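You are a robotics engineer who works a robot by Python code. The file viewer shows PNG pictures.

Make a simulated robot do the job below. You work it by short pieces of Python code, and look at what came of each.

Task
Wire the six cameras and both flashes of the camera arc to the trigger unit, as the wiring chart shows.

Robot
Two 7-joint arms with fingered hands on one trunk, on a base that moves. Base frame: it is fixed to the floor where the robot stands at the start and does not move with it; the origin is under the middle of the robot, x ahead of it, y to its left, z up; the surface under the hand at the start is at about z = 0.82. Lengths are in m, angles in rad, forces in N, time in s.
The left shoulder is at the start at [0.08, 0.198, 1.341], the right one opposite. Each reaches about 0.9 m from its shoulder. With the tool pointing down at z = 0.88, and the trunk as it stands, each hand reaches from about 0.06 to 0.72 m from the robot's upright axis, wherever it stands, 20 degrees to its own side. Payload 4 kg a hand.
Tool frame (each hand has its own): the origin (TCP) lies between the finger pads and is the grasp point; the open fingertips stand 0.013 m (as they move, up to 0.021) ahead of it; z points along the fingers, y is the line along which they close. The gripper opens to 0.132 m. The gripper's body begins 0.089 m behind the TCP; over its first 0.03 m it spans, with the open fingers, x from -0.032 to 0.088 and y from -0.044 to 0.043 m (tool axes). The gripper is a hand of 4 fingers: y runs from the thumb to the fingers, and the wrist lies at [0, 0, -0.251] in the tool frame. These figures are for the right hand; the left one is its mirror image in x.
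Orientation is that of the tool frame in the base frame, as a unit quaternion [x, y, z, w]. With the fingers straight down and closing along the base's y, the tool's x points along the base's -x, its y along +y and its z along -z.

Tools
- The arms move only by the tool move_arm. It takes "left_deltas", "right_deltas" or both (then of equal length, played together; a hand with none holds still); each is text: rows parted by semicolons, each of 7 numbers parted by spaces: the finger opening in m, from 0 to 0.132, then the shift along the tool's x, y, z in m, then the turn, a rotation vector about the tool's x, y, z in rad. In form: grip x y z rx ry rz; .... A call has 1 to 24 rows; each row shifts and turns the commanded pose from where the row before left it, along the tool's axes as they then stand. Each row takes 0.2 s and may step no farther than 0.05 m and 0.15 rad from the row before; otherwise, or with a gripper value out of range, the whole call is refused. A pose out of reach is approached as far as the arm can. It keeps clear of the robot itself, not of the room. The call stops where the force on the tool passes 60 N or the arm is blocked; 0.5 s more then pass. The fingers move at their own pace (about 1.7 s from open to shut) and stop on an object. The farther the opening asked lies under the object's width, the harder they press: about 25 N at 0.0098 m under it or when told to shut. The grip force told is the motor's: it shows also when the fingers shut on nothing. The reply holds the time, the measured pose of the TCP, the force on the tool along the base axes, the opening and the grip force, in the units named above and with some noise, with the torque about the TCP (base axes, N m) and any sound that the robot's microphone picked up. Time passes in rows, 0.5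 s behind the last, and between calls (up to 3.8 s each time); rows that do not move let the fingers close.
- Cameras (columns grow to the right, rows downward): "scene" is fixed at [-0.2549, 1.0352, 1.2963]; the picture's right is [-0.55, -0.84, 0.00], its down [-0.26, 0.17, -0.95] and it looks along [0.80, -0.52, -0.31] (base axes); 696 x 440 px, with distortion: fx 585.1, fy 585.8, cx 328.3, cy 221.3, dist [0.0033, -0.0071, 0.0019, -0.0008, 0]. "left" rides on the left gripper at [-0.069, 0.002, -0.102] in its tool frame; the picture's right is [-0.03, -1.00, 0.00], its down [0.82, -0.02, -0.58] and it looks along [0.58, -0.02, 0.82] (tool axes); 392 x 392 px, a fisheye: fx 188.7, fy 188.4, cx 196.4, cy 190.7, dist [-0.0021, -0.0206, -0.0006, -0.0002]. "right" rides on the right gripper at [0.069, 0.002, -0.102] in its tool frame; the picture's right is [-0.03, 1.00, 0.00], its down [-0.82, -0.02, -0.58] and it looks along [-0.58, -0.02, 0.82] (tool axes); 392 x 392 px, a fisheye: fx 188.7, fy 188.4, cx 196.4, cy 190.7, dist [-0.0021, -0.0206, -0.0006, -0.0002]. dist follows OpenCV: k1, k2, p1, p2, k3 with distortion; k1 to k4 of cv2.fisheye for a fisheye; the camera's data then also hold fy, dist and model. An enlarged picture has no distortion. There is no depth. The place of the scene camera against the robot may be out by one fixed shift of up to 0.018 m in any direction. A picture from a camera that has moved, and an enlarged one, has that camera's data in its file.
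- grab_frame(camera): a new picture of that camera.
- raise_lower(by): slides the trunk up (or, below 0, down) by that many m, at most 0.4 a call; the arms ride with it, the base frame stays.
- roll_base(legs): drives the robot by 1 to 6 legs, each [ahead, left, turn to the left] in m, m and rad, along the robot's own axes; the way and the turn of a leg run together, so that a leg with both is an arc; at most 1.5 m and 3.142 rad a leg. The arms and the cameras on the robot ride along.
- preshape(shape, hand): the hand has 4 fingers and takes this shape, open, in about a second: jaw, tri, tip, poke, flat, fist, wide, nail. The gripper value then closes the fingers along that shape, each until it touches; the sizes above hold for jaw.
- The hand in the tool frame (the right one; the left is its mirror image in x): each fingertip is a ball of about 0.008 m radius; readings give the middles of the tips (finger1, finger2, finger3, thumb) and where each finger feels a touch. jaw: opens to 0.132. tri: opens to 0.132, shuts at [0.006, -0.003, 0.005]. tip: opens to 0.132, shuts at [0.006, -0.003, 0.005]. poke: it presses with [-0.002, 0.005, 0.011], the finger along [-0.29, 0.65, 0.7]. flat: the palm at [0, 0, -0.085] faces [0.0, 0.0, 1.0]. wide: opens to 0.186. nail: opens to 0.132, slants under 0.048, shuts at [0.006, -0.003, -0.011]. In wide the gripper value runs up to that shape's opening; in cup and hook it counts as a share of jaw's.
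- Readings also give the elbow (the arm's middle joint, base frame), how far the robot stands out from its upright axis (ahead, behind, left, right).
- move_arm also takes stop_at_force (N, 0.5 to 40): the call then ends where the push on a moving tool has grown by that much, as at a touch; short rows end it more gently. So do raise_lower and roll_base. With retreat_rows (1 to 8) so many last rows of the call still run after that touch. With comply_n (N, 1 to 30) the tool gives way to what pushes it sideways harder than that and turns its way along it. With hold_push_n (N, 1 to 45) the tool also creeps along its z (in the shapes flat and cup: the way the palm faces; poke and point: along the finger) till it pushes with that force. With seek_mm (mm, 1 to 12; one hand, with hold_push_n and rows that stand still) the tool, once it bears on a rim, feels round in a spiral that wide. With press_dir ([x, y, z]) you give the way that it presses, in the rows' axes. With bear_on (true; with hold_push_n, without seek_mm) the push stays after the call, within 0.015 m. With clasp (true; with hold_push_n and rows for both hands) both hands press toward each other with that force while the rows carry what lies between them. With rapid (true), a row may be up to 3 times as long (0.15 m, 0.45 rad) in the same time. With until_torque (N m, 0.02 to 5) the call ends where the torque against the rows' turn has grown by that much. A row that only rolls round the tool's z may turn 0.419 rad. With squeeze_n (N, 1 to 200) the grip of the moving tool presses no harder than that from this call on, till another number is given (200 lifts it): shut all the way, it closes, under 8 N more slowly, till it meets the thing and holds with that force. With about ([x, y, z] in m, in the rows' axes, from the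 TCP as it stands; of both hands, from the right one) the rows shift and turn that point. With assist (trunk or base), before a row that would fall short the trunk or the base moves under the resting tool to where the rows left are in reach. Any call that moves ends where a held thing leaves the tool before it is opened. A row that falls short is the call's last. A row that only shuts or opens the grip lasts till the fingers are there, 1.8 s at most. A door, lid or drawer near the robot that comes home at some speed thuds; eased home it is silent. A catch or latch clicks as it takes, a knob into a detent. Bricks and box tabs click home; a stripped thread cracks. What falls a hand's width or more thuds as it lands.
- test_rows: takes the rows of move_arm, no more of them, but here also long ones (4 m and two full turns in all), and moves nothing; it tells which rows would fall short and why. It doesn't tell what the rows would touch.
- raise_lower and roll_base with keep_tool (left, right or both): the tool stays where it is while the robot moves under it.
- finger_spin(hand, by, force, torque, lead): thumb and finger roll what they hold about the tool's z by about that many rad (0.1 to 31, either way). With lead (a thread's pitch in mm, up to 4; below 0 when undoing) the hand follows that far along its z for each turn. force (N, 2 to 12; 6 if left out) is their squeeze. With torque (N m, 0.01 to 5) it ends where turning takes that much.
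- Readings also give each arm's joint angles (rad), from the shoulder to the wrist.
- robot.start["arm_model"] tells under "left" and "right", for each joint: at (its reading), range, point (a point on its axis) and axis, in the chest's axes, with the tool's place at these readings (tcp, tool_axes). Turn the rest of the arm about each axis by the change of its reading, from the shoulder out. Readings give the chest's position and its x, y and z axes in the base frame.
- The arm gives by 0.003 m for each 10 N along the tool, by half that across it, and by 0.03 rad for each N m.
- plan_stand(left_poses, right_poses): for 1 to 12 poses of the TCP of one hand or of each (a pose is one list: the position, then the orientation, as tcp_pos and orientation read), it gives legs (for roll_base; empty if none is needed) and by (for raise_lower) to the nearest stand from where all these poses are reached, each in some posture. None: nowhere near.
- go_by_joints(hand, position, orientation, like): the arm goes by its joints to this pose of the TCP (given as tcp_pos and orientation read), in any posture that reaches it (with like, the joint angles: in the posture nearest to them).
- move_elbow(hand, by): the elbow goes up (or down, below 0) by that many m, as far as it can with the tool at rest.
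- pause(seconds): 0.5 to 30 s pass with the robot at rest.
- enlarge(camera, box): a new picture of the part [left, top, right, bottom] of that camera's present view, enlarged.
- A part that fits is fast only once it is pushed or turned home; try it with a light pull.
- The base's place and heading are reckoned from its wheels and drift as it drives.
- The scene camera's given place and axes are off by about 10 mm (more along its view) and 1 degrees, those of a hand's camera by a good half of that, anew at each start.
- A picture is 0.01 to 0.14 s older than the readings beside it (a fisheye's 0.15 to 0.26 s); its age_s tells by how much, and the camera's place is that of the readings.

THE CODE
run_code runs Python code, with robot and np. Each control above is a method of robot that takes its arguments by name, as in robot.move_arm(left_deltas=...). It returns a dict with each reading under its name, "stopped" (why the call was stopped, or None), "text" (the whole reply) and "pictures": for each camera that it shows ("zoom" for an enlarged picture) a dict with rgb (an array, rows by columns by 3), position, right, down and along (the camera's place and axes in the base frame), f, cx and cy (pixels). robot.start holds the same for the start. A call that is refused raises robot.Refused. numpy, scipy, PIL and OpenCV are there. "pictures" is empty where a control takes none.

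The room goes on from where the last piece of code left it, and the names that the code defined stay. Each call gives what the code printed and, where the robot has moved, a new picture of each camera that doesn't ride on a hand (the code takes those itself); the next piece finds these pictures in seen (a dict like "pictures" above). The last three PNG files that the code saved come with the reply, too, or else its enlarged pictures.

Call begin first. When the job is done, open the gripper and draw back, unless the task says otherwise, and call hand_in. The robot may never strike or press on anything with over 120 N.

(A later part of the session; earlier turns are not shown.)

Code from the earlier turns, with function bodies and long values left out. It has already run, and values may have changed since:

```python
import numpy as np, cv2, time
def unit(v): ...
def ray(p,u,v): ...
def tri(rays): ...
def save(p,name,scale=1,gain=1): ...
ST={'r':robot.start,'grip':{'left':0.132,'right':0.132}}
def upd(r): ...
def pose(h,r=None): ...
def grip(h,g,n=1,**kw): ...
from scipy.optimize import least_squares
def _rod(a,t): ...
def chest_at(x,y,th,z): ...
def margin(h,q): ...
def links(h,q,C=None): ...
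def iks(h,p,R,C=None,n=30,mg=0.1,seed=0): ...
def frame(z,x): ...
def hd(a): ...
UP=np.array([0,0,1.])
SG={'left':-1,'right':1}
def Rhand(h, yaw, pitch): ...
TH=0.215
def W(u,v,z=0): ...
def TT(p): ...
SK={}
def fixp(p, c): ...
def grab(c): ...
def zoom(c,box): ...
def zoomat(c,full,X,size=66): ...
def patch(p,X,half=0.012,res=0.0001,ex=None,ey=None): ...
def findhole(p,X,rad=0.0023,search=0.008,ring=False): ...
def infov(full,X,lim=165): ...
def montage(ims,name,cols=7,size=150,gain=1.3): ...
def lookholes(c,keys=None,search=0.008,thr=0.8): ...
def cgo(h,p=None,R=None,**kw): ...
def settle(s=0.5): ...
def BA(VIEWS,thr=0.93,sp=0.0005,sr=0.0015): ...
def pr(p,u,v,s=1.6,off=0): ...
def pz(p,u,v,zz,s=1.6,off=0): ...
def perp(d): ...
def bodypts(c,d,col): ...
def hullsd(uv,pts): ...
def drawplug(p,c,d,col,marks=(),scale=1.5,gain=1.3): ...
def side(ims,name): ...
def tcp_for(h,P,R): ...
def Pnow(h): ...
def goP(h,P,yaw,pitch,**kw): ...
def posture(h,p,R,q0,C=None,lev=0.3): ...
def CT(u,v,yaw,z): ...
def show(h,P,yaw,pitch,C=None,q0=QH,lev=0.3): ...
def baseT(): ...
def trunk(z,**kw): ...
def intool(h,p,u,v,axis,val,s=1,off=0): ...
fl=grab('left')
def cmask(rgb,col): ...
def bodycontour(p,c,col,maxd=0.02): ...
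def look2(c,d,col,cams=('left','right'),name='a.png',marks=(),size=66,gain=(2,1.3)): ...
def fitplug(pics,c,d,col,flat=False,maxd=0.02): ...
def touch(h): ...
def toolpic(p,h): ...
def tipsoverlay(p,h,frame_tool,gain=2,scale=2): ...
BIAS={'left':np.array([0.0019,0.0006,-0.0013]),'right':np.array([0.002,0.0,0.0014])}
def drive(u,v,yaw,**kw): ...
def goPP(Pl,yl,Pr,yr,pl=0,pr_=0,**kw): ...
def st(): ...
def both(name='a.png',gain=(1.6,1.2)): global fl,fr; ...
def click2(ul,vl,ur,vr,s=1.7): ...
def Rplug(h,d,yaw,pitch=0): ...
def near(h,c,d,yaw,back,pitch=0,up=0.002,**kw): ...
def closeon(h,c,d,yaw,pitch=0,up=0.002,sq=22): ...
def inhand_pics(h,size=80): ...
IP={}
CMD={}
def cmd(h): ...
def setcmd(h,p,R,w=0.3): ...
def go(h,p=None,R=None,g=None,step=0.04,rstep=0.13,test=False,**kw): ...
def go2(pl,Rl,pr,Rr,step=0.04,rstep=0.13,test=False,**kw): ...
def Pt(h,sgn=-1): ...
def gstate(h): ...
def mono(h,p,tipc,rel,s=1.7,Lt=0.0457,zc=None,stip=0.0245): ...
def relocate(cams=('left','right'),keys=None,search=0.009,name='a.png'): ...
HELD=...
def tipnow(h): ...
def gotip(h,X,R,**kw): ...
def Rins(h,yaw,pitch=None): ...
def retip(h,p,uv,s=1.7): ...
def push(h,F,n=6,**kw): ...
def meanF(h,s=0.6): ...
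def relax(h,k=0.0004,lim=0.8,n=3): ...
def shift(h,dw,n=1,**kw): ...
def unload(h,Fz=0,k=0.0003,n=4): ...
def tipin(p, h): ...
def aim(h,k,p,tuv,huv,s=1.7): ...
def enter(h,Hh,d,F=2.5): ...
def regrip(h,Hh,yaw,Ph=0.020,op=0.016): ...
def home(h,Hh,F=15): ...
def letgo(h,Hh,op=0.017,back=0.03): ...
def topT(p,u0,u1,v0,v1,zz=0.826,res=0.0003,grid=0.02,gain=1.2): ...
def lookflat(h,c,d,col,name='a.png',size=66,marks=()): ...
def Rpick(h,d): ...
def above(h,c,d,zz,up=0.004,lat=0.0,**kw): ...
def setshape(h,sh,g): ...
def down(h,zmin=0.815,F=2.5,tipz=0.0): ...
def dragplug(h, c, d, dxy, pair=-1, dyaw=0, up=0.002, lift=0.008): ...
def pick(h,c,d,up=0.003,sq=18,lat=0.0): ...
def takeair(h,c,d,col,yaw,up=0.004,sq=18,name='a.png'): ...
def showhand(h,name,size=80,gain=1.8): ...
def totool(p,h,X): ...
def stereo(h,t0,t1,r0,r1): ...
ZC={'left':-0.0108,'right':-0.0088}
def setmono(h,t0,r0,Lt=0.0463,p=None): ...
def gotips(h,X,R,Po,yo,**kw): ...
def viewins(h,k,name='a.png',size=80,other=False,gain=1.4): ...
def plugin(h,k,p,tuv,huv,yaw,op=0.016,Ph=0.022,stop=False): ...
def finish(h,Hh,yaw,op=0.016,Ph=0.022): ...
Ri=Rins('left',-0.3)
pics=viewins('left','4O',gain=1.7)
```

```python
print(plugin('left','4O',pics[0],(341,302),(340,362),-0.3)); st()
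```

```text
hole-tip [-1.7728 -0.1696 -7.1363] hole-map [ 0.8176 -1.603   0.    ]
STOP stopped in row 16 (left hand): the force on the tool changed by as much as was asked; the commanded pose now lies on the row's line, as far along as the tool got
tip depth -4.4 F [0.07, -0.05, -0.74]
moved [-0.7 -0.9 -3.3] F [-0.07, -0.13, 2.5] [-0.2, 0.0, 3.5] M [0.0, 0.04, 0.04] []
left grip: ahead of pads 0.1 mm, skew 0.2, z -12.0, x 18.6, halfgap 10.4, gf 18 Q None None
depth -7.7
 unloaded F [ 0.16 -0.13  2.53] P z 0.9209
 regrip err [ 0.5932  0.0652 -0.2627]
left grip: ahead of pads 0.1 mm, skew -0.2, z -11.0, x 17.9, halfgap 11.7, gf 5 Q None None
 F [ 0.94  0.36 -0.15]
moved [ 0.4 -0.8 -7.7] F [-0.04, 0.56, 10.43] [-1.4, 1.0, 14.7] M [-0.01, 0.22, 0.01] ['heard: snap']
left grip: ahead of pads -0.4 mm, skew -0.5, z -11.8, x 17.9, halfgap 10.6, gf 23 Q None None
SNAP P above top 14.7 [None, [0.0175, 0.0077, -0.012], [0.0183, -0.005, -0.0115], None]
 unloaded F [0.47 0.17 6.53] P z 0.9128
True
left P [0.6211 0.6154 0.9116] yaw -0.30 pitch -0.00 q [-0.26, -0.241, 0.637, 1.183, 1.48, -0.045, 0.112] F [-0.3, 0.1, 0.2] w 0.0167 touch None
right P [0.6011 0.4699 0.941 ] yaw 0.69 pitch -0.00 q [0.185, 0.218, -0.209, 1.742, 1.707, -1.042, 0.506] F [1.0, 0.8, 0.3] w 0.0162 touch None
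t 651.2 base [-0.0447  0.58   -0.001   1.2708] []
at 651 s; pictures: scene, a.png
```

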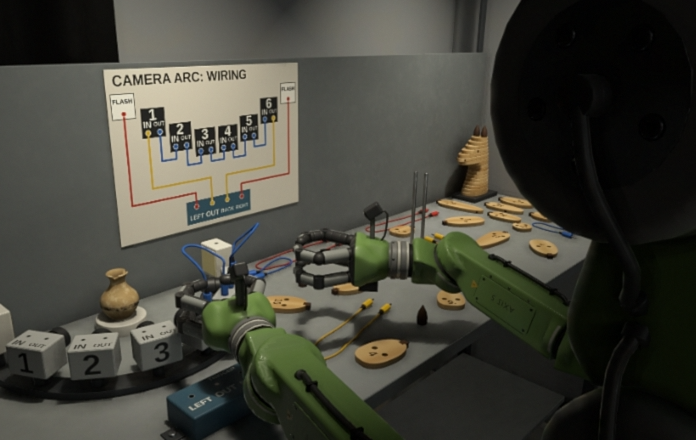

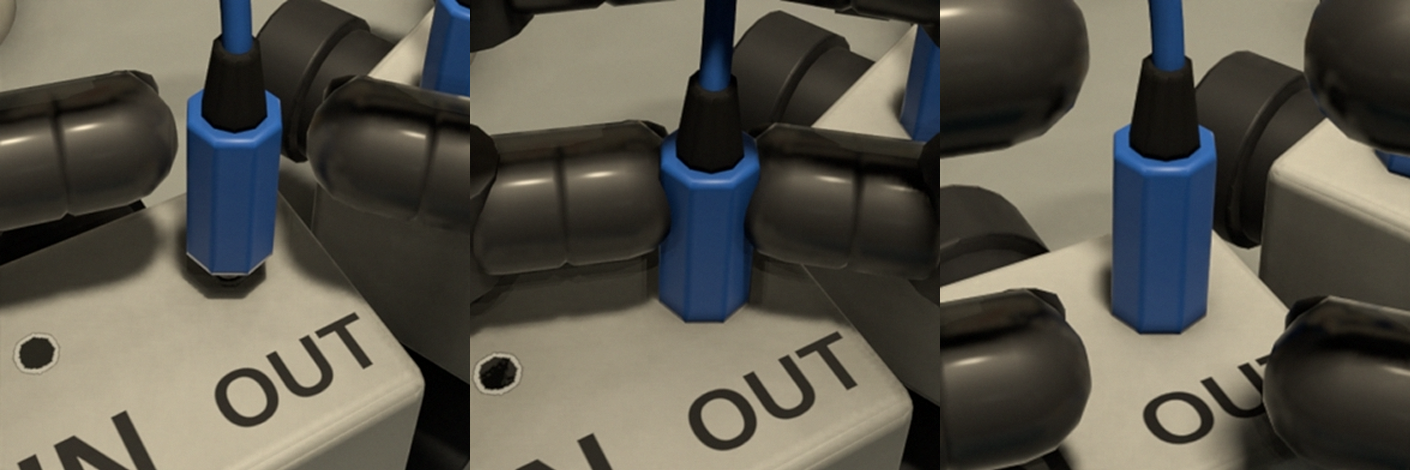

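```python
p,R=cmd('left'); cgo('left',p-0.02*R[:,2]+0.015*UP,R,step=0.01)
trunk(1.36); st()
goPP((0.62,0.76,1.10),-0.4,(0.62,0.36,1.14),0.35,0.7,0.6,step=0.03); grip('left',0.10); grip('right',0.03); st(); both()
```

```text
left P [0.6028 0.6211 1.016 ] yaw -0.30 pitch -0.00 q [-0.257, -0.41, 0.864, 1.126, 1.497, -0.049, 0.098] F [0.6, 0.6, -1.2] w 0.0167 touch None
right P [0.6007 0.4711 1.0288] yaw 0.69 pitch -0.00 q [0.185, 0.218, -0.209, 1.74, 1.709, -1.042, 0.504] F [-0.6, 0.4, -0.2] w 0.0162 touch None
t 653.8 base [-0.0448  0.58   -0.001   1.3583] []
left P [0.6205 0.7599 1.1011] yaw -0.40 pitch 0.70 q [0.112, -0.258, 1.552, 0.66, 0.815, -1.398, 1.454] F [-0.5, 0.6, -0.4] w 0.0985 touch None
right P [0.6198 0.3596 1.1414] yaw 0.34 pitch 0.60 q [0.223, 0.466, 0.007, 1.969, 1.063, -1.883, 1.817] F [0.1, -0.1, -0.7] w 0.028 touch None
t 659.1 base [-0.0447  0.58   -0.001   1.364 ] []
at 659 s; pictures: scene, a.png
```

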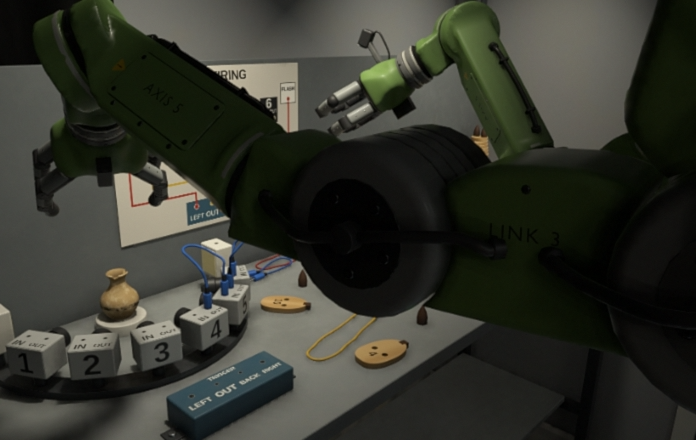

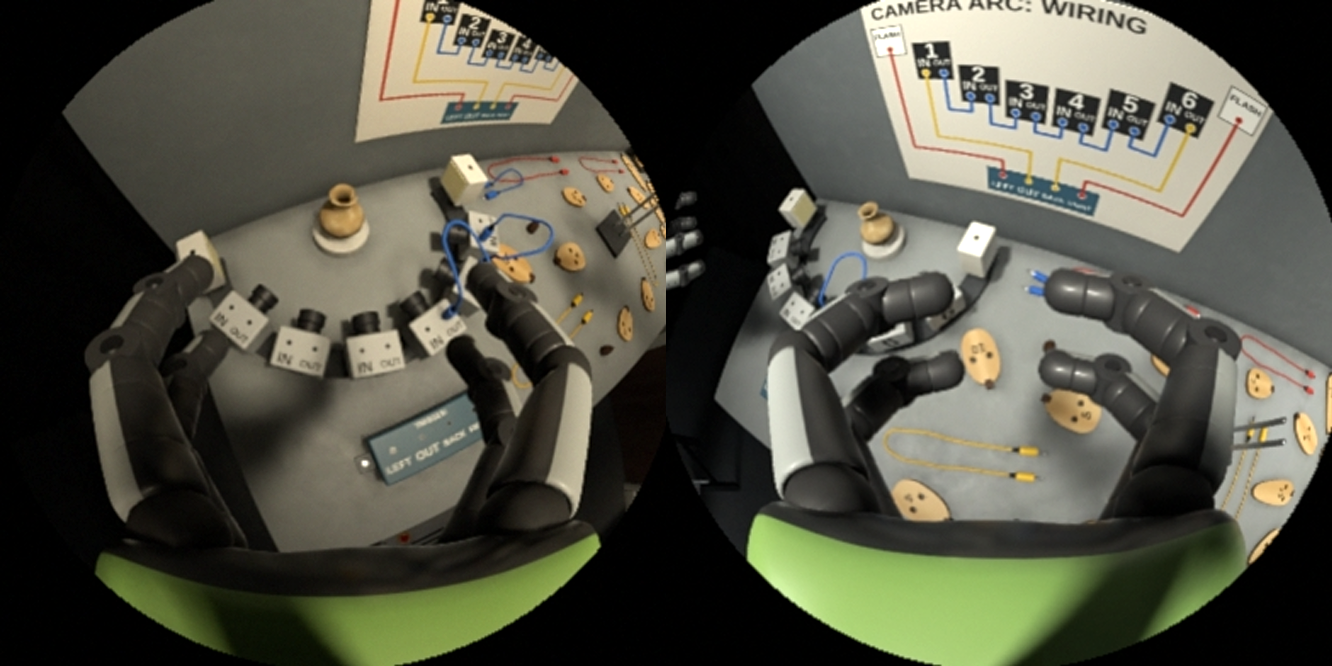

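```python
drive(0.03,0.25,-0.45); st()
drive(0.11,0.24,-0.6)
goP('left',(0.78,0.36,1.03),-0.7,1.1); settle(); st(); both()
z=zoomat('left',fl,W(0.82,0.34,0.825),130); save(topT(z,0.72,0.90,0.24,0.48,gain=1.6),'b.png')
```

```text
base [ 0.0306  0.2521 -0.449   1.3646]
left P [0.706  0.1268 1.0996] yaw -0.85 pitch 0.70 q [0.112, -0.258, 1.552, 0.66, 0.815, -1.398, 1.454] F [0.1, -0.3, -0.4] w 0.0986 touch None
right P [ 0.5329 -0.2348  1.1407] yaw -0.10 pitch 0.60 q [0.223, 0.468, 0.009, 1.967, 1.063, -1.883, 1.819] F [-0.6, 0.1, 0.5] w 0.028 touch None
t 662.4 base [ 0.0306  0.2521 -0.449   1.3646] []
base [ 0.1064  0.2396 -0.6     1.3652]
left P [0.7802 0.363  1.0291] yaw -0.71 pitch 1.10 q [0.745, -0.25, 1.457, 0.754, 1.012, -1.997, 1.464] F [0.7, 1.1, -0.4] w 0.0986 touch None
right P [ 0.534  -0.3147  1.142 ] yaw -0.25 pitch 0.60 q [0.223, 0.463, 0.038, 1.951, 1.07, -1.897, 1.829] F [0.3, 0.3, -0.3] w 0.028 touch None
t 667.6 base [ 0.1064  0.2395 -0.6     1.3612] []
at 668 s; pictures: scene, a.png, b.png
```

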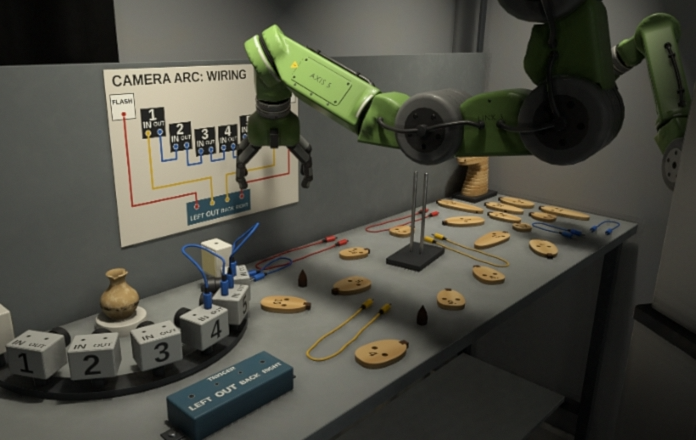

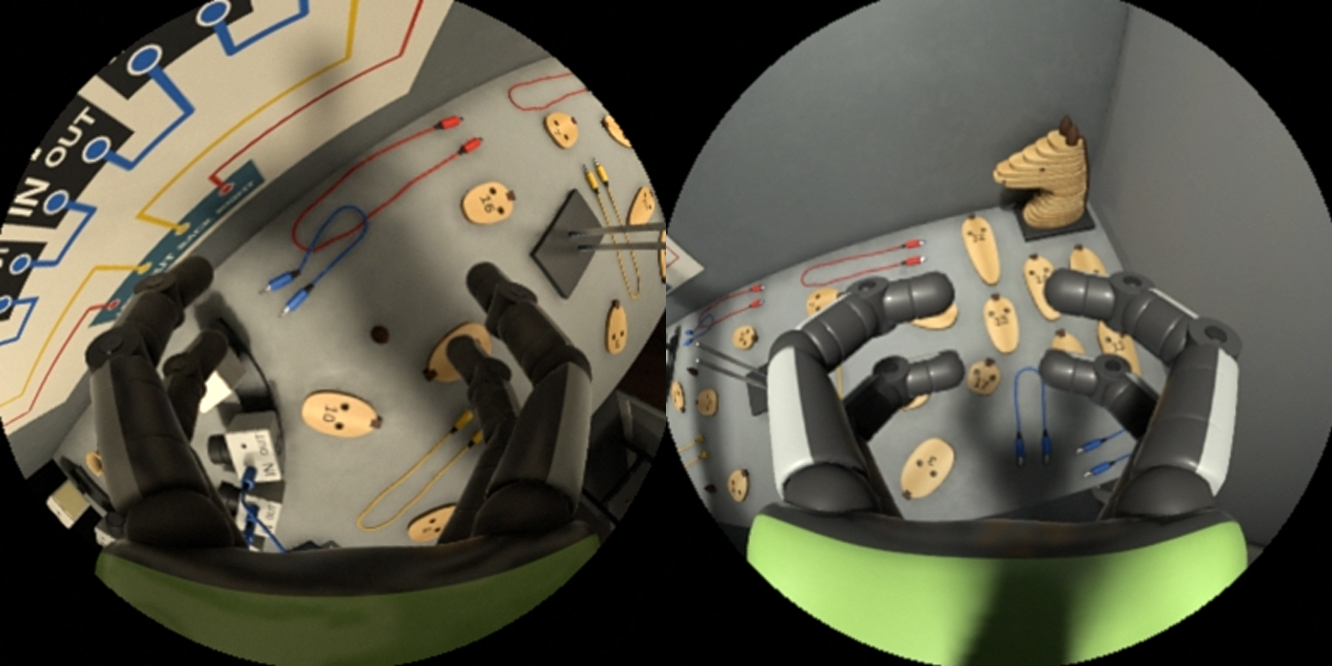

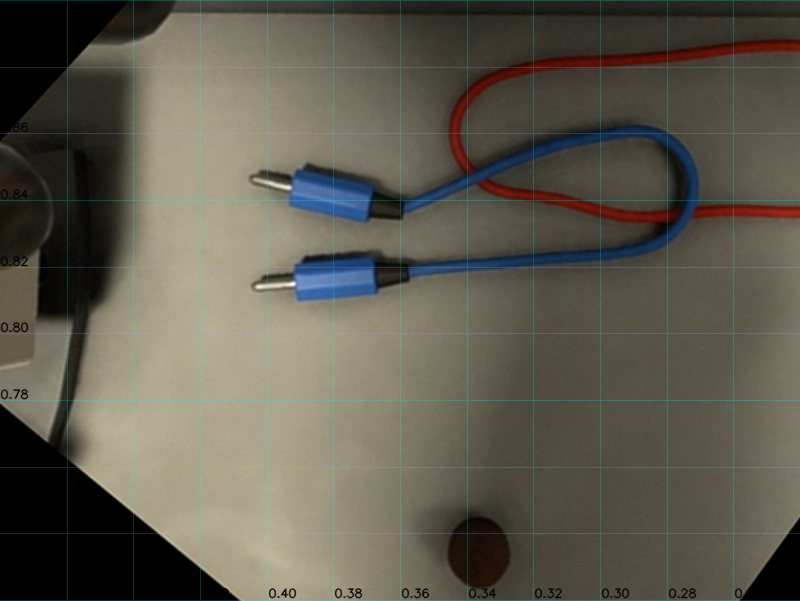

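```python
def dragplug(h,c,d,dxy,pair=-1,dyaw=0,up=0.002,lift=0.006,latw=None):
    R=Rpick(h,d); off=np.array([pair*SG[h]*0.018,0,0.005])+BIAS[h]; P=c-up*d+(0 if latw is None else latw); P[2]=0.86
    cgo(h,P-R@off,R,step=0.015); down(h,tipz=0.0142)
    if Pnow(h)[2]-0.0142>0.8325: p,R=pose(h); go(h,p+0.03*UP,R); raise RuntimeError('landed on something')
    grip(h,0.0,n=3,squeeze_n=10,hold_push_n=2); CMD.pop(h,None); print(ST['r'].get(h+'_touch'))
    p,R=pose(h); go(h,p+lift*UP,R,step=0.004); p,R=cmd(h); Pw=p+R@off; R2=_rod([0,0,1],dyaw)@R
    go(h,Pw+np.array(dxy)-R2@off,R2,step=0.008,rstep=0.06,stop_at_force=6); print(ST['r'].get(h+'_touch'))
    p,R=pose(h); go(h,p-(lift+0.001)*UP,R,step=0.0015,stop_at_force=2)
    grip(h,0.022,n=2); p,R=pose(h); CMD.pop(h,None); go(h,p+0.05*UP,R,step=0.01); settle()
    return c+np.array(dxy)+(0 if latw is None else latw),_rod([0,0,1],dyaw)@d
o,dd=ray(grab('scene'),427,173); tt=np.linalg.norm((W(0.69,0.075)-o)[:2])/np.linalg.norm(dd[:2]); print('rod top',TT(o+dd*tt))
cX,dX=lookflat('left',W(0.816,0.379,0.827),W(0,1),'b',name='b.png')
setshape('left','tip',0.022)
trunk(1.30,keep_tool='both')
above('left',cX-0.008*hd(TH),dX,0.91,step=0.025,rstep=0.1); settle(); st()
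cX,dX=lookflat('left',cX,dX,'b'); both('c.png')
```

```text
rod top [0.6683 0.0596 1.014 ]
plug [0.8166 0.3792 0.8267] [-0.0915  0.9958  0.    ] res 0.21
left P [0.8082 0.3766 0.9097] yaw -3.20 pitch 1.57 q [0.593, 0.262, 1.004, 0.525, 0.805, -2.244, 0.902] F [-1.0, 0.6, -0.9] w 0.022 touch None
right P [ 0.5343 -0.3153  1.1416] yaw -0.25 pitch 0.60 q [0.223, 0.579, 0.073, 1.955, 1.182, -2.1, 2.005] F [0.1, -0.1, -0.2] w 0.028 touch None
t 675.6 base [ 0.1064  0.2395 -0.6     1.3003] []
plug [0.8168 0.3763 0.8267] [-0.1216  0.9926  0.    ] res 0.25
at 676 s; pictures: scene, b.png, a.png, c.png
```

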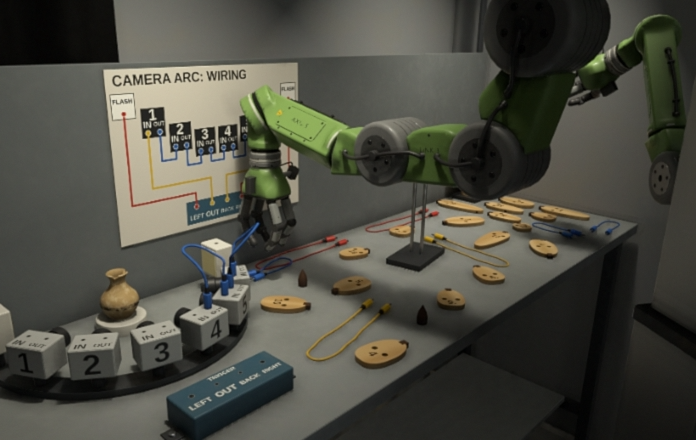

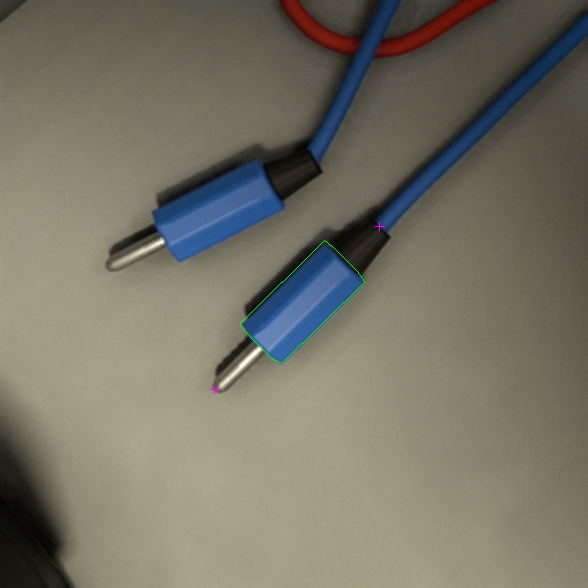

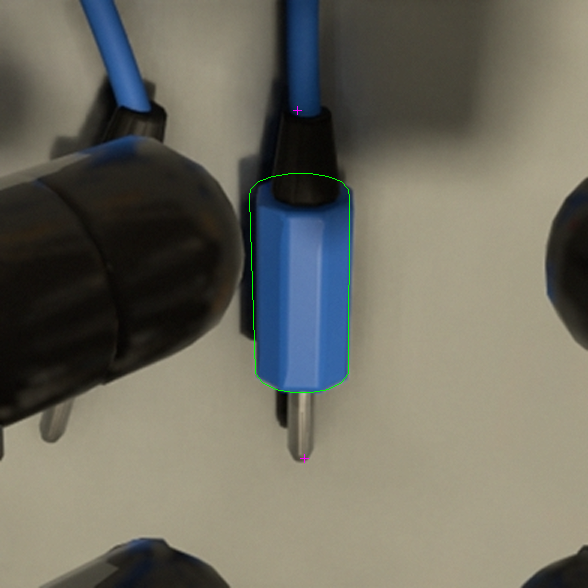

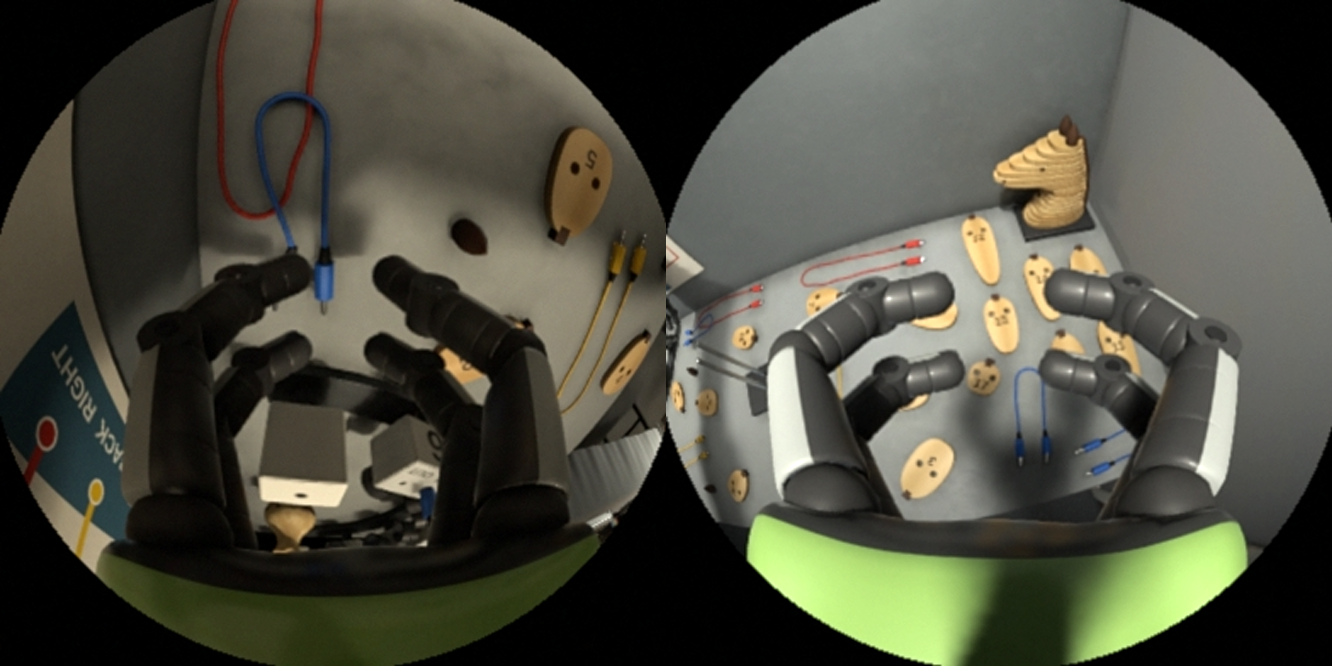

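```python
cX=cX+W(0,0.001)
cX,dX=dragplug('left',cX,dX,W(-0.022,0.026),pair=-1,up=0.0,latw=-0.006*hd(TH))
p,R=cmd('left'); cgo('left',p+0.07*UP+W(-0.015,-0.03),R)
setshape('left','nail',0.019)
above('left',cX,dX,0.90,step=0.015); settle()
cX,dX=lookflat('left',cX,dX,'b'); both('c.png'); save(topT(fl,0.68,0.90,0.24,0.48,res=0.0004,gain=1.8),'b.png'); st()
```

```text
STOP stopped in row 12 (left hand): the force on the tool changed by as much as was asked; the commanded pose now lies on the row's line, as far along as the tool got
P z 0.8316 [None, [0.0179, 0.0294, 0.0049], None, None]
[[-0.0189, 0.0048, 0.0155], [0.0183, 0.006, 0.007], [0.0175, -0.0063, 0.0076], None]
[None, [0.0193, 0.0055, 0.0068], [0.0182, -0.0038, 0.0077], None]
STOP stopped in row 4 (left hand): the force on the tool changed by as much as was asked; the commanded pose now lies on the row's line, as far along as the tool got
plug [0.7922 0.401  0.8267] [0.0165 0.9999 0.    ] res 0.09
left P [0.7886 0.3994 0.8988] yaw -0.83 pitch 1.57 q [0.639, 0.15, 1.105, 0.546, 0.817, -2.262, 0.895] F [0.1, 0.7, 0.2] w 0.0183 touch None
right P [ 0.534  -0.3152  1.1408] yaw -0.25 pitch 0.60 q [0.223, 0.597, 0.086, 1.948, 1.201, -2.129, 2.033] F [-0.4, 0.2, 0.7] w 0.028 touch None
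t 697.0 base [ 0.1064  0.2395 -0.6     1.2902] []
at 697 s; pictures: scene, a.png, c.png, b.png
```

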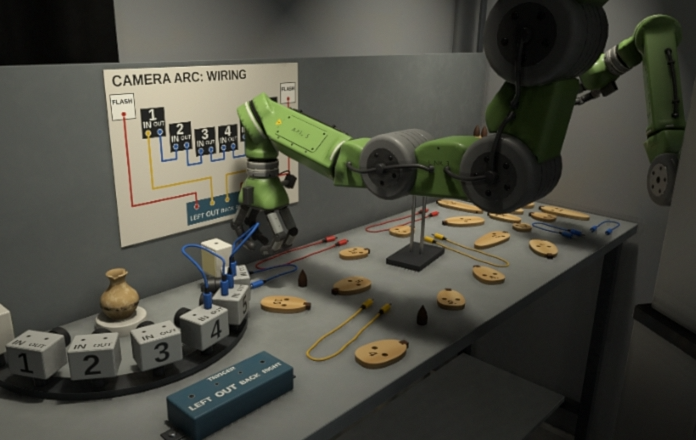

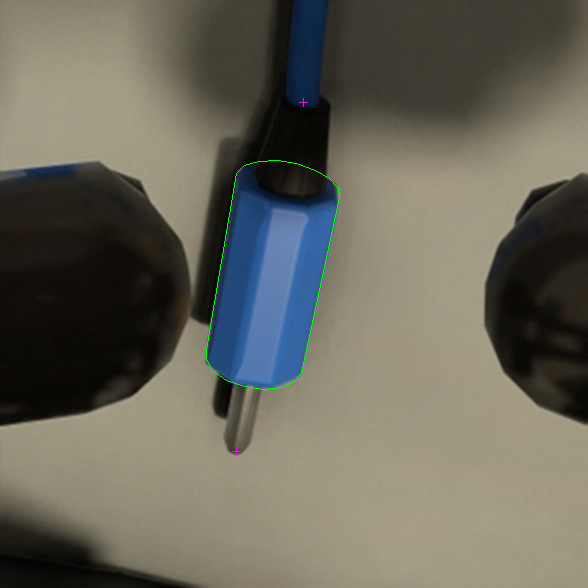

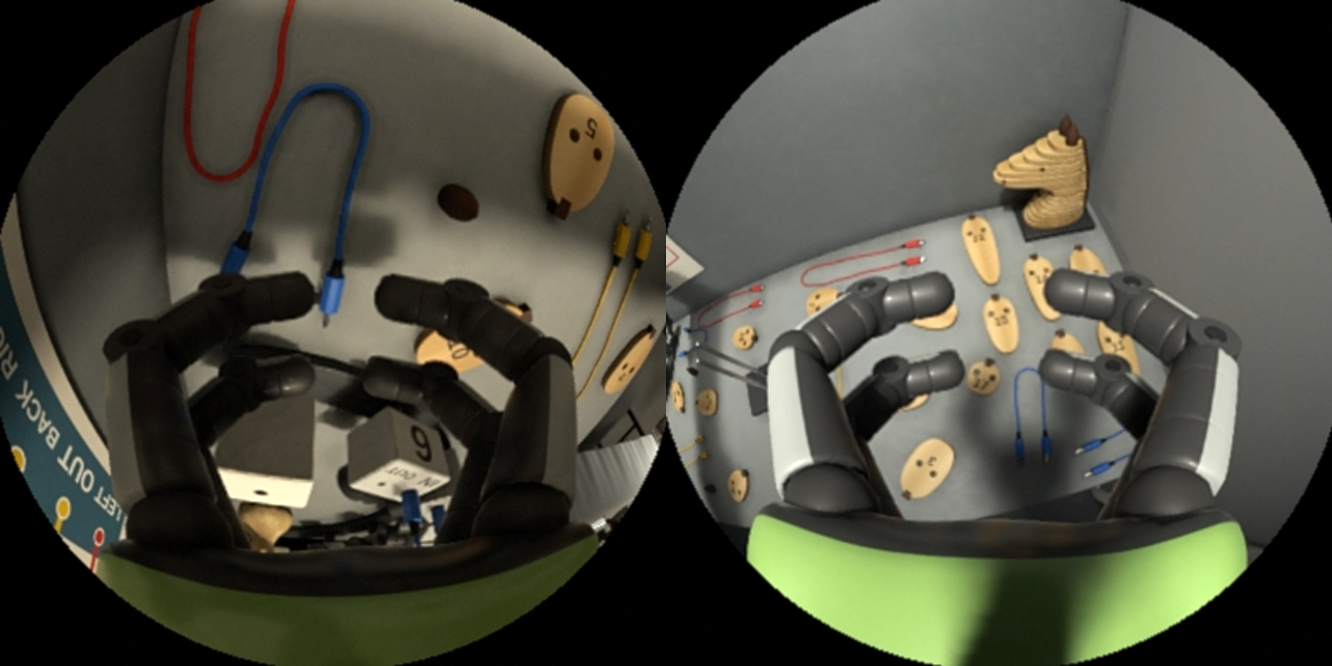

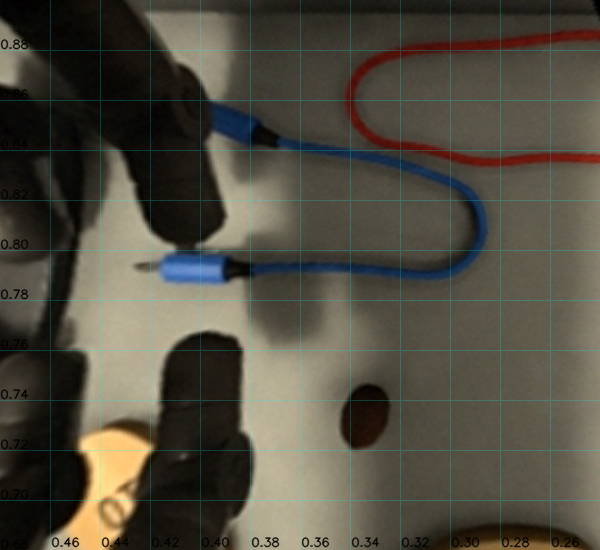

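```python
pick('left',cX,dX,up=0.004)
if gstate('left') is not None:
    p,R=cmd('left'); cgo('left',p+0.10*UP+W(0.005,-0.02),R,step=0.015); gstate('left')
    trunk(1.40); gstate('left'); st(); settle(); both()
```

```text
STOP stopped in row 15 (left hand): the force on the tool changed by as much as was asked; the commanded pose now lies on the row's line, as far along as the tool got
P z 0.8277 None
P z 0.8274 [[-0.0177, 0.0168, -0.0028], [0.0193, 0.0169, -0.0017], [0.0179, -0.0172, -0.0034], [-0.0178, -0.0169, -0.0036]]
left grip: ahead of pads 3.5 mm, skew 0.7, z -8.0, x 18.8, halfgap 13.0, gf 0 Q [-0.0187, 0.0074, -0.0031] [-0.018, -0.0081, -0.0032]
left grip: ahead of pads 0.2 mm, skew -0.2, z -12.1, x 18.9, halfgap 10.6, gf 18 Q None None
left grip: ahead of pads 0.8 mm, skew -0.2, z -11.5, x 18.4, halfgap 10.6, gf 18 Q None None
left grip: ahead of pads -0.1 mm, skew -1.0, z -12.4, x 19.3, halfgap 10.6, gf 18 Q None None
left grip: ahead of pads -0.1 mm, skew -1.0, z -12.4, x 19.3, halfgap 10.6, gf 18 Q None None
left grip: ahead of pads 0.7 mm, skew -0.3, z -11.6, x 18.6, halfgap 10.6, gf 18 Q None None
left grip: ahead of pads 0.5 mm, skew -0.5, z -11.8, x 18.8, halfgap 10.6, gf 18 Q None None
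left P [0.7966 0.3754 1.0437] yaw -0.12 pitch 1.57 q [0.592, 0.187, 1.187, 0.482, 0.878, -2.351, 0.862] F [0.3, -0.5, 0.6] w 0.0003 touch [None, [0.0193, 0.0043, -0.0121], [0.0183, -0.0059, -0.0116], None]
right P [ 0.5332 -0.3156  1.2425] yaw -0.25 pitch 0.60 q [0.225, 0.578, 0.098, 1.941, 1.19, -2.112, 2.016] F [0.1, -0.9, -0.2] w 0.028 touch None
t 711.9 base [ 0.1064  0.2395 -0.6     1.3981] []
at 714 s; pictures: scene, a.png
```

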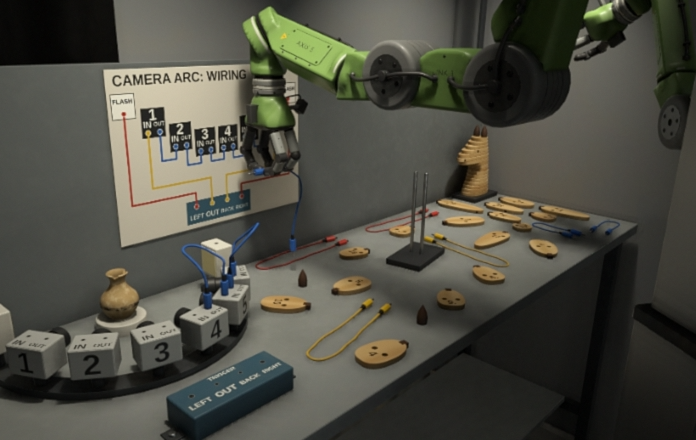

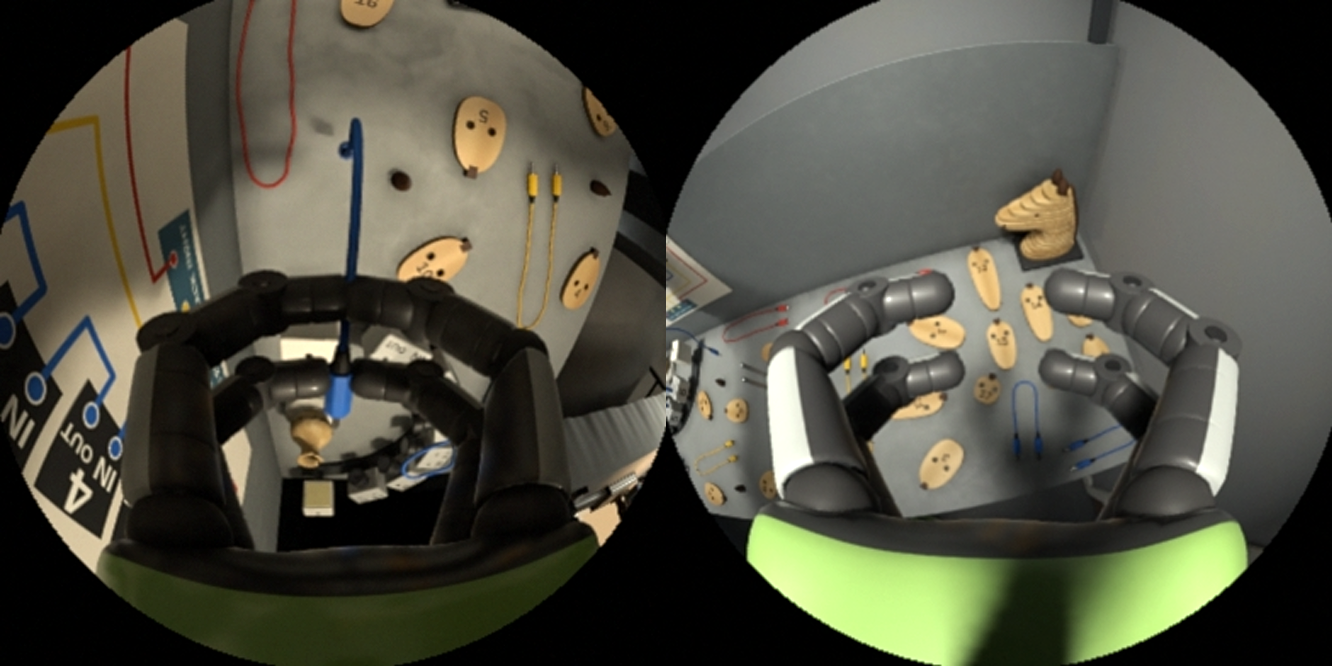

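```python
goP('left',(0.77,0.31,1.14),-1.35,0.9,step=0.02,rstep=0.07); gstate('left')
goP('left',(0.76,0.27,1.19),-1.1,0.1,step=0.02,rstep=0.07); gstate('left'); st()
drive(0.0,0.58,-0.3); gstate('left'); st(); both()
```

```text
left grip: ahead of pads 0.6 mm, skew 1.2, z -11.7, x 18.0, halfgap 10.6, gf 18 Q None None
left grip: ahead of pads 0.6 mm, skew 0.2, z -11.7, x 18.2, halfgap 10.6, gf 18 Q None None
left P [0.7603 0.2713 1.1898] yaw -1.11 pitch 0.10 q [0.925, -0.471, 1.435, 0.927, 1.979, -1.77, 0.885] F [0.5, -0.3, 0.1] w 0.0003 touch [None, [0.0183, 0.0048, -0.0116], [0.0181, -0.0062, -0.0118], None]
right P [ 0.5323 -0.3169  1.2427] yaw -0.25 pitch 0.60 q [0.223, 0.548, 0.188, 1.887, 1.196, -2.121, 2.025] F [-0.4, -0.3, 0.0] w 0.028 touch None
t 720.3 base [ 0.1064  0.2395 -0.6     1.3899] []
base [ 0.0029  0.5806 -0.298   1.3912]
left grip: ahead of pads 0.1 mm, skew 0.4, z -12.2, x 18.4, halfgap 10.6, gf 19 Q None None
left P [0.6163 0.8009 1.191 ] yaw -0.80 pitch 0.10 q [0.925, -0.469, 1.435, 0.925, 1.979, -1.77, 0.885] F [0.6, 0.2, -1.9] w 0.0003 touch [None, [0.019, 0.0054, -0.012], [0.0178, -0.0059, -0.0124], None]
right P [0.5713 0.1743 1.2424] yaw 0.05 pitch 0.60 q [0.223, 0.548, 0.188, 1.887, 1.194, -2.121, 2.025] F [-0.5, -0.3, 0.4] w 0.028 touch None
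t 723.8 base [ 0.0029  0.5806 -0.298   1.3912] []
at 725 s; pictures: scene, a.png
```

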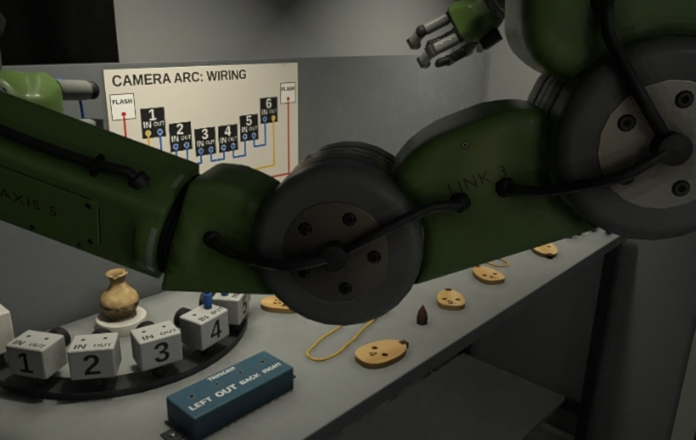

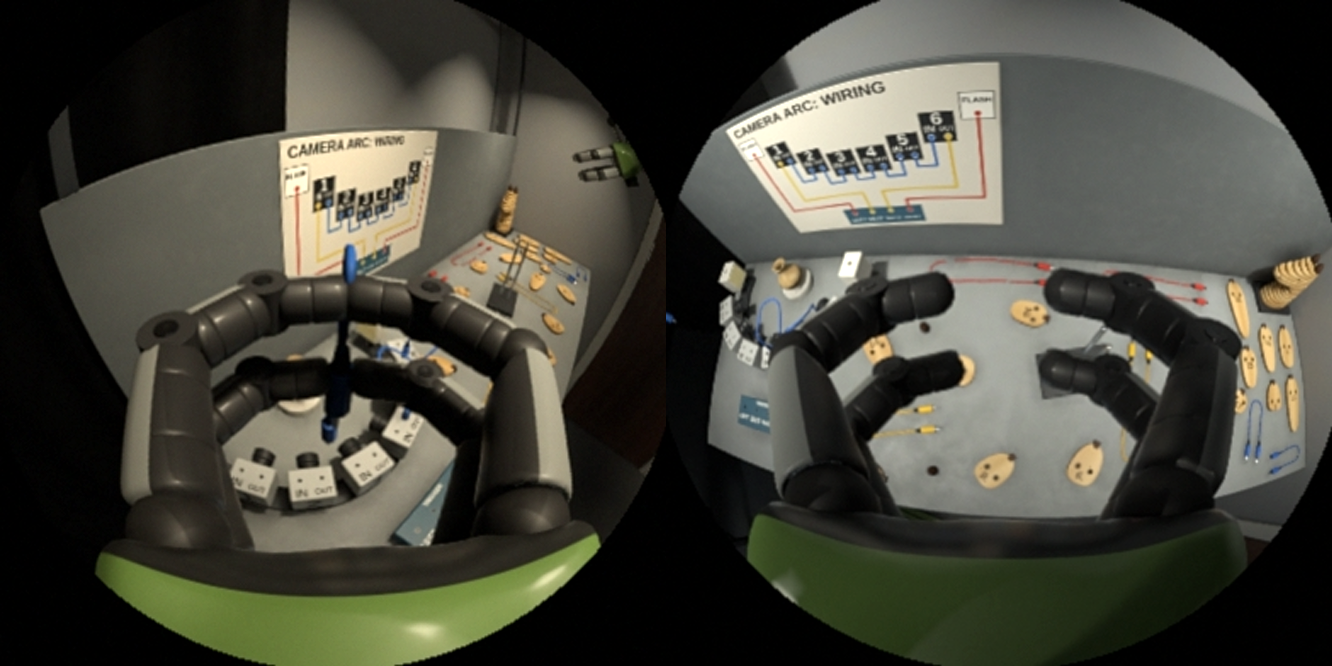

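```python
goP('left',(0.70,0.81,1.13),-0.8,0.0,step=0.02,rstep=0.07)
drive(0.0,0.92,-0.3,keep_tool='left'); CMD.clear(); st(); gstate('left')
goP('right',(0.62,0.64,1.12),0.4,0.25,step=0.03); 
goP('right',(0.625,0.715,1.02),0.55,0.0,step=0.025); settle(1.5); st(); both()
showhand('left','b.png')
```

```text
base [ 0.0023  0.9178 -0.305   1.4019]
left P [0.6997 0.8067 1.1297] yaw -0.81 pitch -0.00 q [0.045, -0.293, 1.131, 0.834, 1.587, -0.646, 0.349] F [0.0, 0.0, 0.3] w 0.0003 touch [None, [0.0185, 0.0052, -0.0117], [0.0179, -0.0064, -0.0118], None]
right P [0.5663 0.5105 1.2413] yaw 0.04 pitch 0.60 q [0.223, 0.52, 0.187, 1.89, 1.171, -2.082, 1.991] F [0.0, 0.4, -0.6] w 0.028 touch None
t 734.6 base [ 0.0023  0.9178 -0.305   1.4019] []
left grip: ahead of pads 0.6 mm, skew 0.1, z -11.8, x 18.2, halfgap 10.6, gf 18 Q None None
left P [0.6997 0.807  1.1297] yaw -0.81 pitch -0.00 q [0.045, -0.291, 1.129, 0.833, 1.587, -0.646, 0.349] F [-0.3, -0.2, -0.5] w 0.0003 touch [None, [0.0187, 0.005, -0.0124], [0.0174, -0.0052, -0.0124], None]
right P [0.6256 0.7141 1.0206] yaw 0.55 pitch 0.00 q [-0.007, 0.344, -0.23, 1.438, 1.85, -0.986, 0.237] F [1.3, 0.4, 0.5] w 0.028 touch None
t 739.6 base [ 0.0023  0.9179 -0.305   1.4016] []
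at 740 s; pictures: scene, a.png, b.png
```

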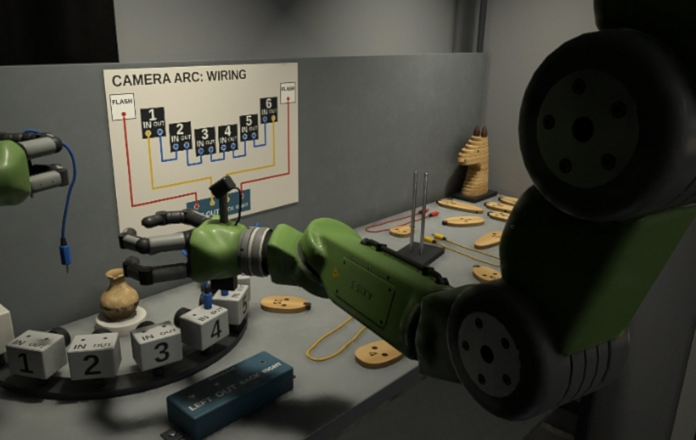

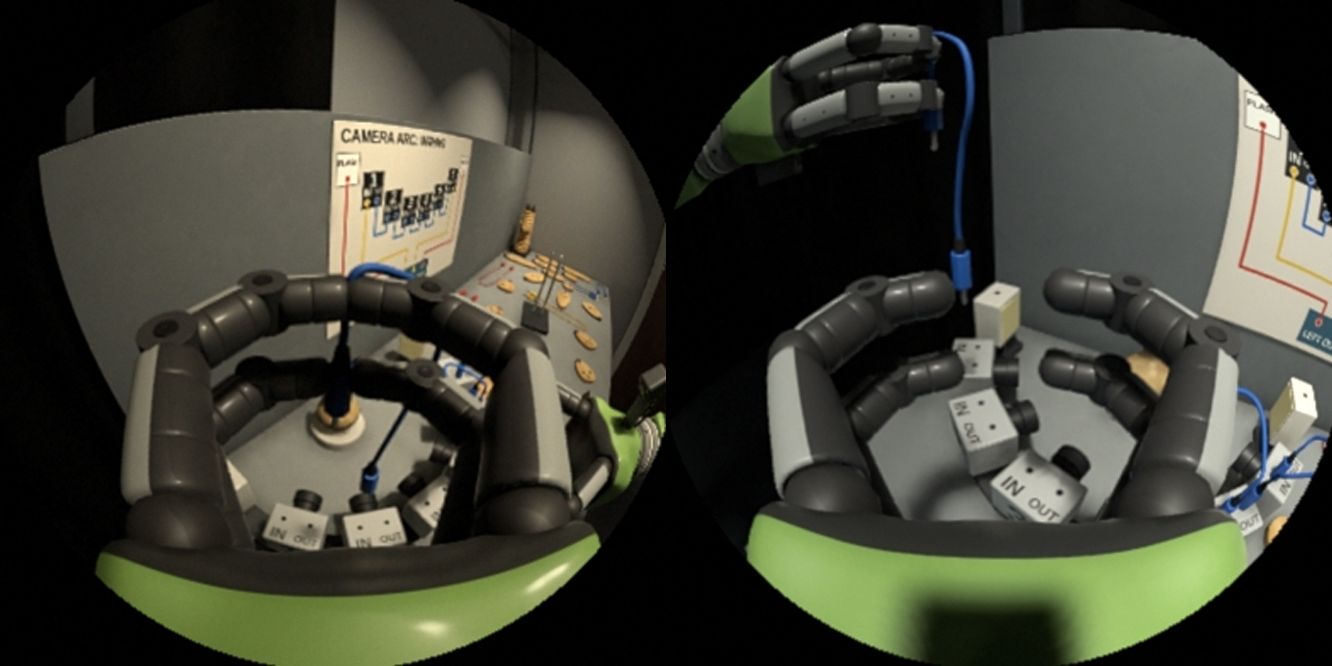

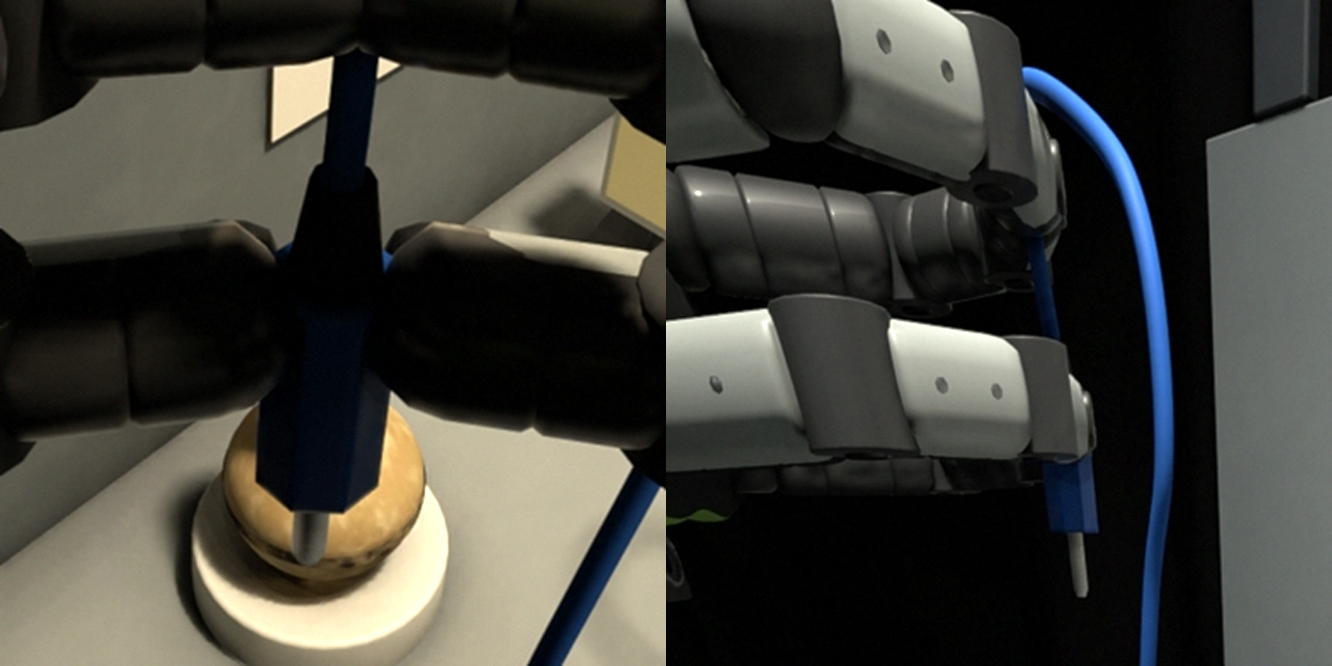

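```python
def semi(h,t0,t1,r0,Lt=0.0459):
    a,b=IP[h]; T,e1=tri([pr(a,*t0,1.7),pr(b,*t1,1.7,666)]); T=totool(a,h,T); q=toolpic(a,h); o,d1=pr(q,*t0,1.7); o,d2=pr(q,*r0,1.7); P=Pt(h)
    def res(x):
        A=o+d1*x[0]; B=o+d2*x[1]; f=(P[0]-B[0])/(A[0]-B[0])
        return [(np.linalg.norm(A-B)-Lt)/0.0003,((B+f*(A-B))[2]-ZC[h])/0.001,(x[0]-(T-o)@d1)/0.0012]
    x=least_squares(res,[0.14,0.115],xtol=1e-12).x; A=o+d1*x[0]; B=o+d2*x[1]; HELD[h]=(A,unit(A-B)); print(h,'stereo tip',T,'used',HELD[h],'miss %.2f'%(e1[0]*1e3))
semi('left',(309,549),(1081,589),(346,180))
B0=click2(369,481,961,270)
print(takeair('right',B0,-UP,'b',0.55)); st()
showhand('right','c.png')
```

```text
left stereo tip [ 0.0503  0.0014 -0.0133] used (array([ 0.0519,  0.0013, -0.013 ]), array([ 0.9988,  0.0351, -0.0348])) miss 0.68
click [0.6881 0.7836 1.0218] [0.0003 0.0003]
plug [0.6881 0.7824 1.022 ] [-0.0315 -0.0139 -0.9994] res 0.46 (2, 0.12)
plug [0.6883 0.7827 1.0211] [-0.026  -0.0109 -0.9996] res 0.25 (2, 0.12)
plug [0.6883 0.7829 1.021 ] [-0.0327 -0.0085 -0.9994] res 0.26 (2, 0.11)
err [ 0.7356 -0.8029  0.1369]
right grip: ahead of pads -0.6 mm, skew 0.9, z -11.6, x -18.1, halfgap 11.7, gf 4 Q None None
right grip: ahead of pads -0.3 mm, skew 0.0, z -11.0, x -18.1, halfgap 11.3, gf 10 Q None None
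right grip: ahead of pads -0.4 mm, skew -1.1, z -11.7, x -17.7, halfgap 10.3, gf 18 Q None None
True
left P [0.7    0.8075 1.13  ] yaw -0.81 pitch -0.00 q [0.045, -0.293, 1.131, 0.833, 1.587, -0.646, 0.349] F [-0.2, -0.4, -0.6] w 0.0003 touch [None, [0.0188, 0.0052, -0.0116], [0.0181, -0.0058, -0.0116], None]
right P [0.6887 0.7826 1.0242] yaw 0.55 pitch 0.04 q [-0.188, 0.501, -0.223, 1.237, 1.787, -0.771, 0.161] F [-0.2, -0.9, -0.1] w 0.0015 touch [None, [-0.0176, 0.0051, -0.0122], [-0.0178, -0.0061, -0.0111], None]
t 750.7 base [ 0.0023  0.9179 -0.305   1.4016] []
at 752 s; pictures: scene, a.png, c.png
```

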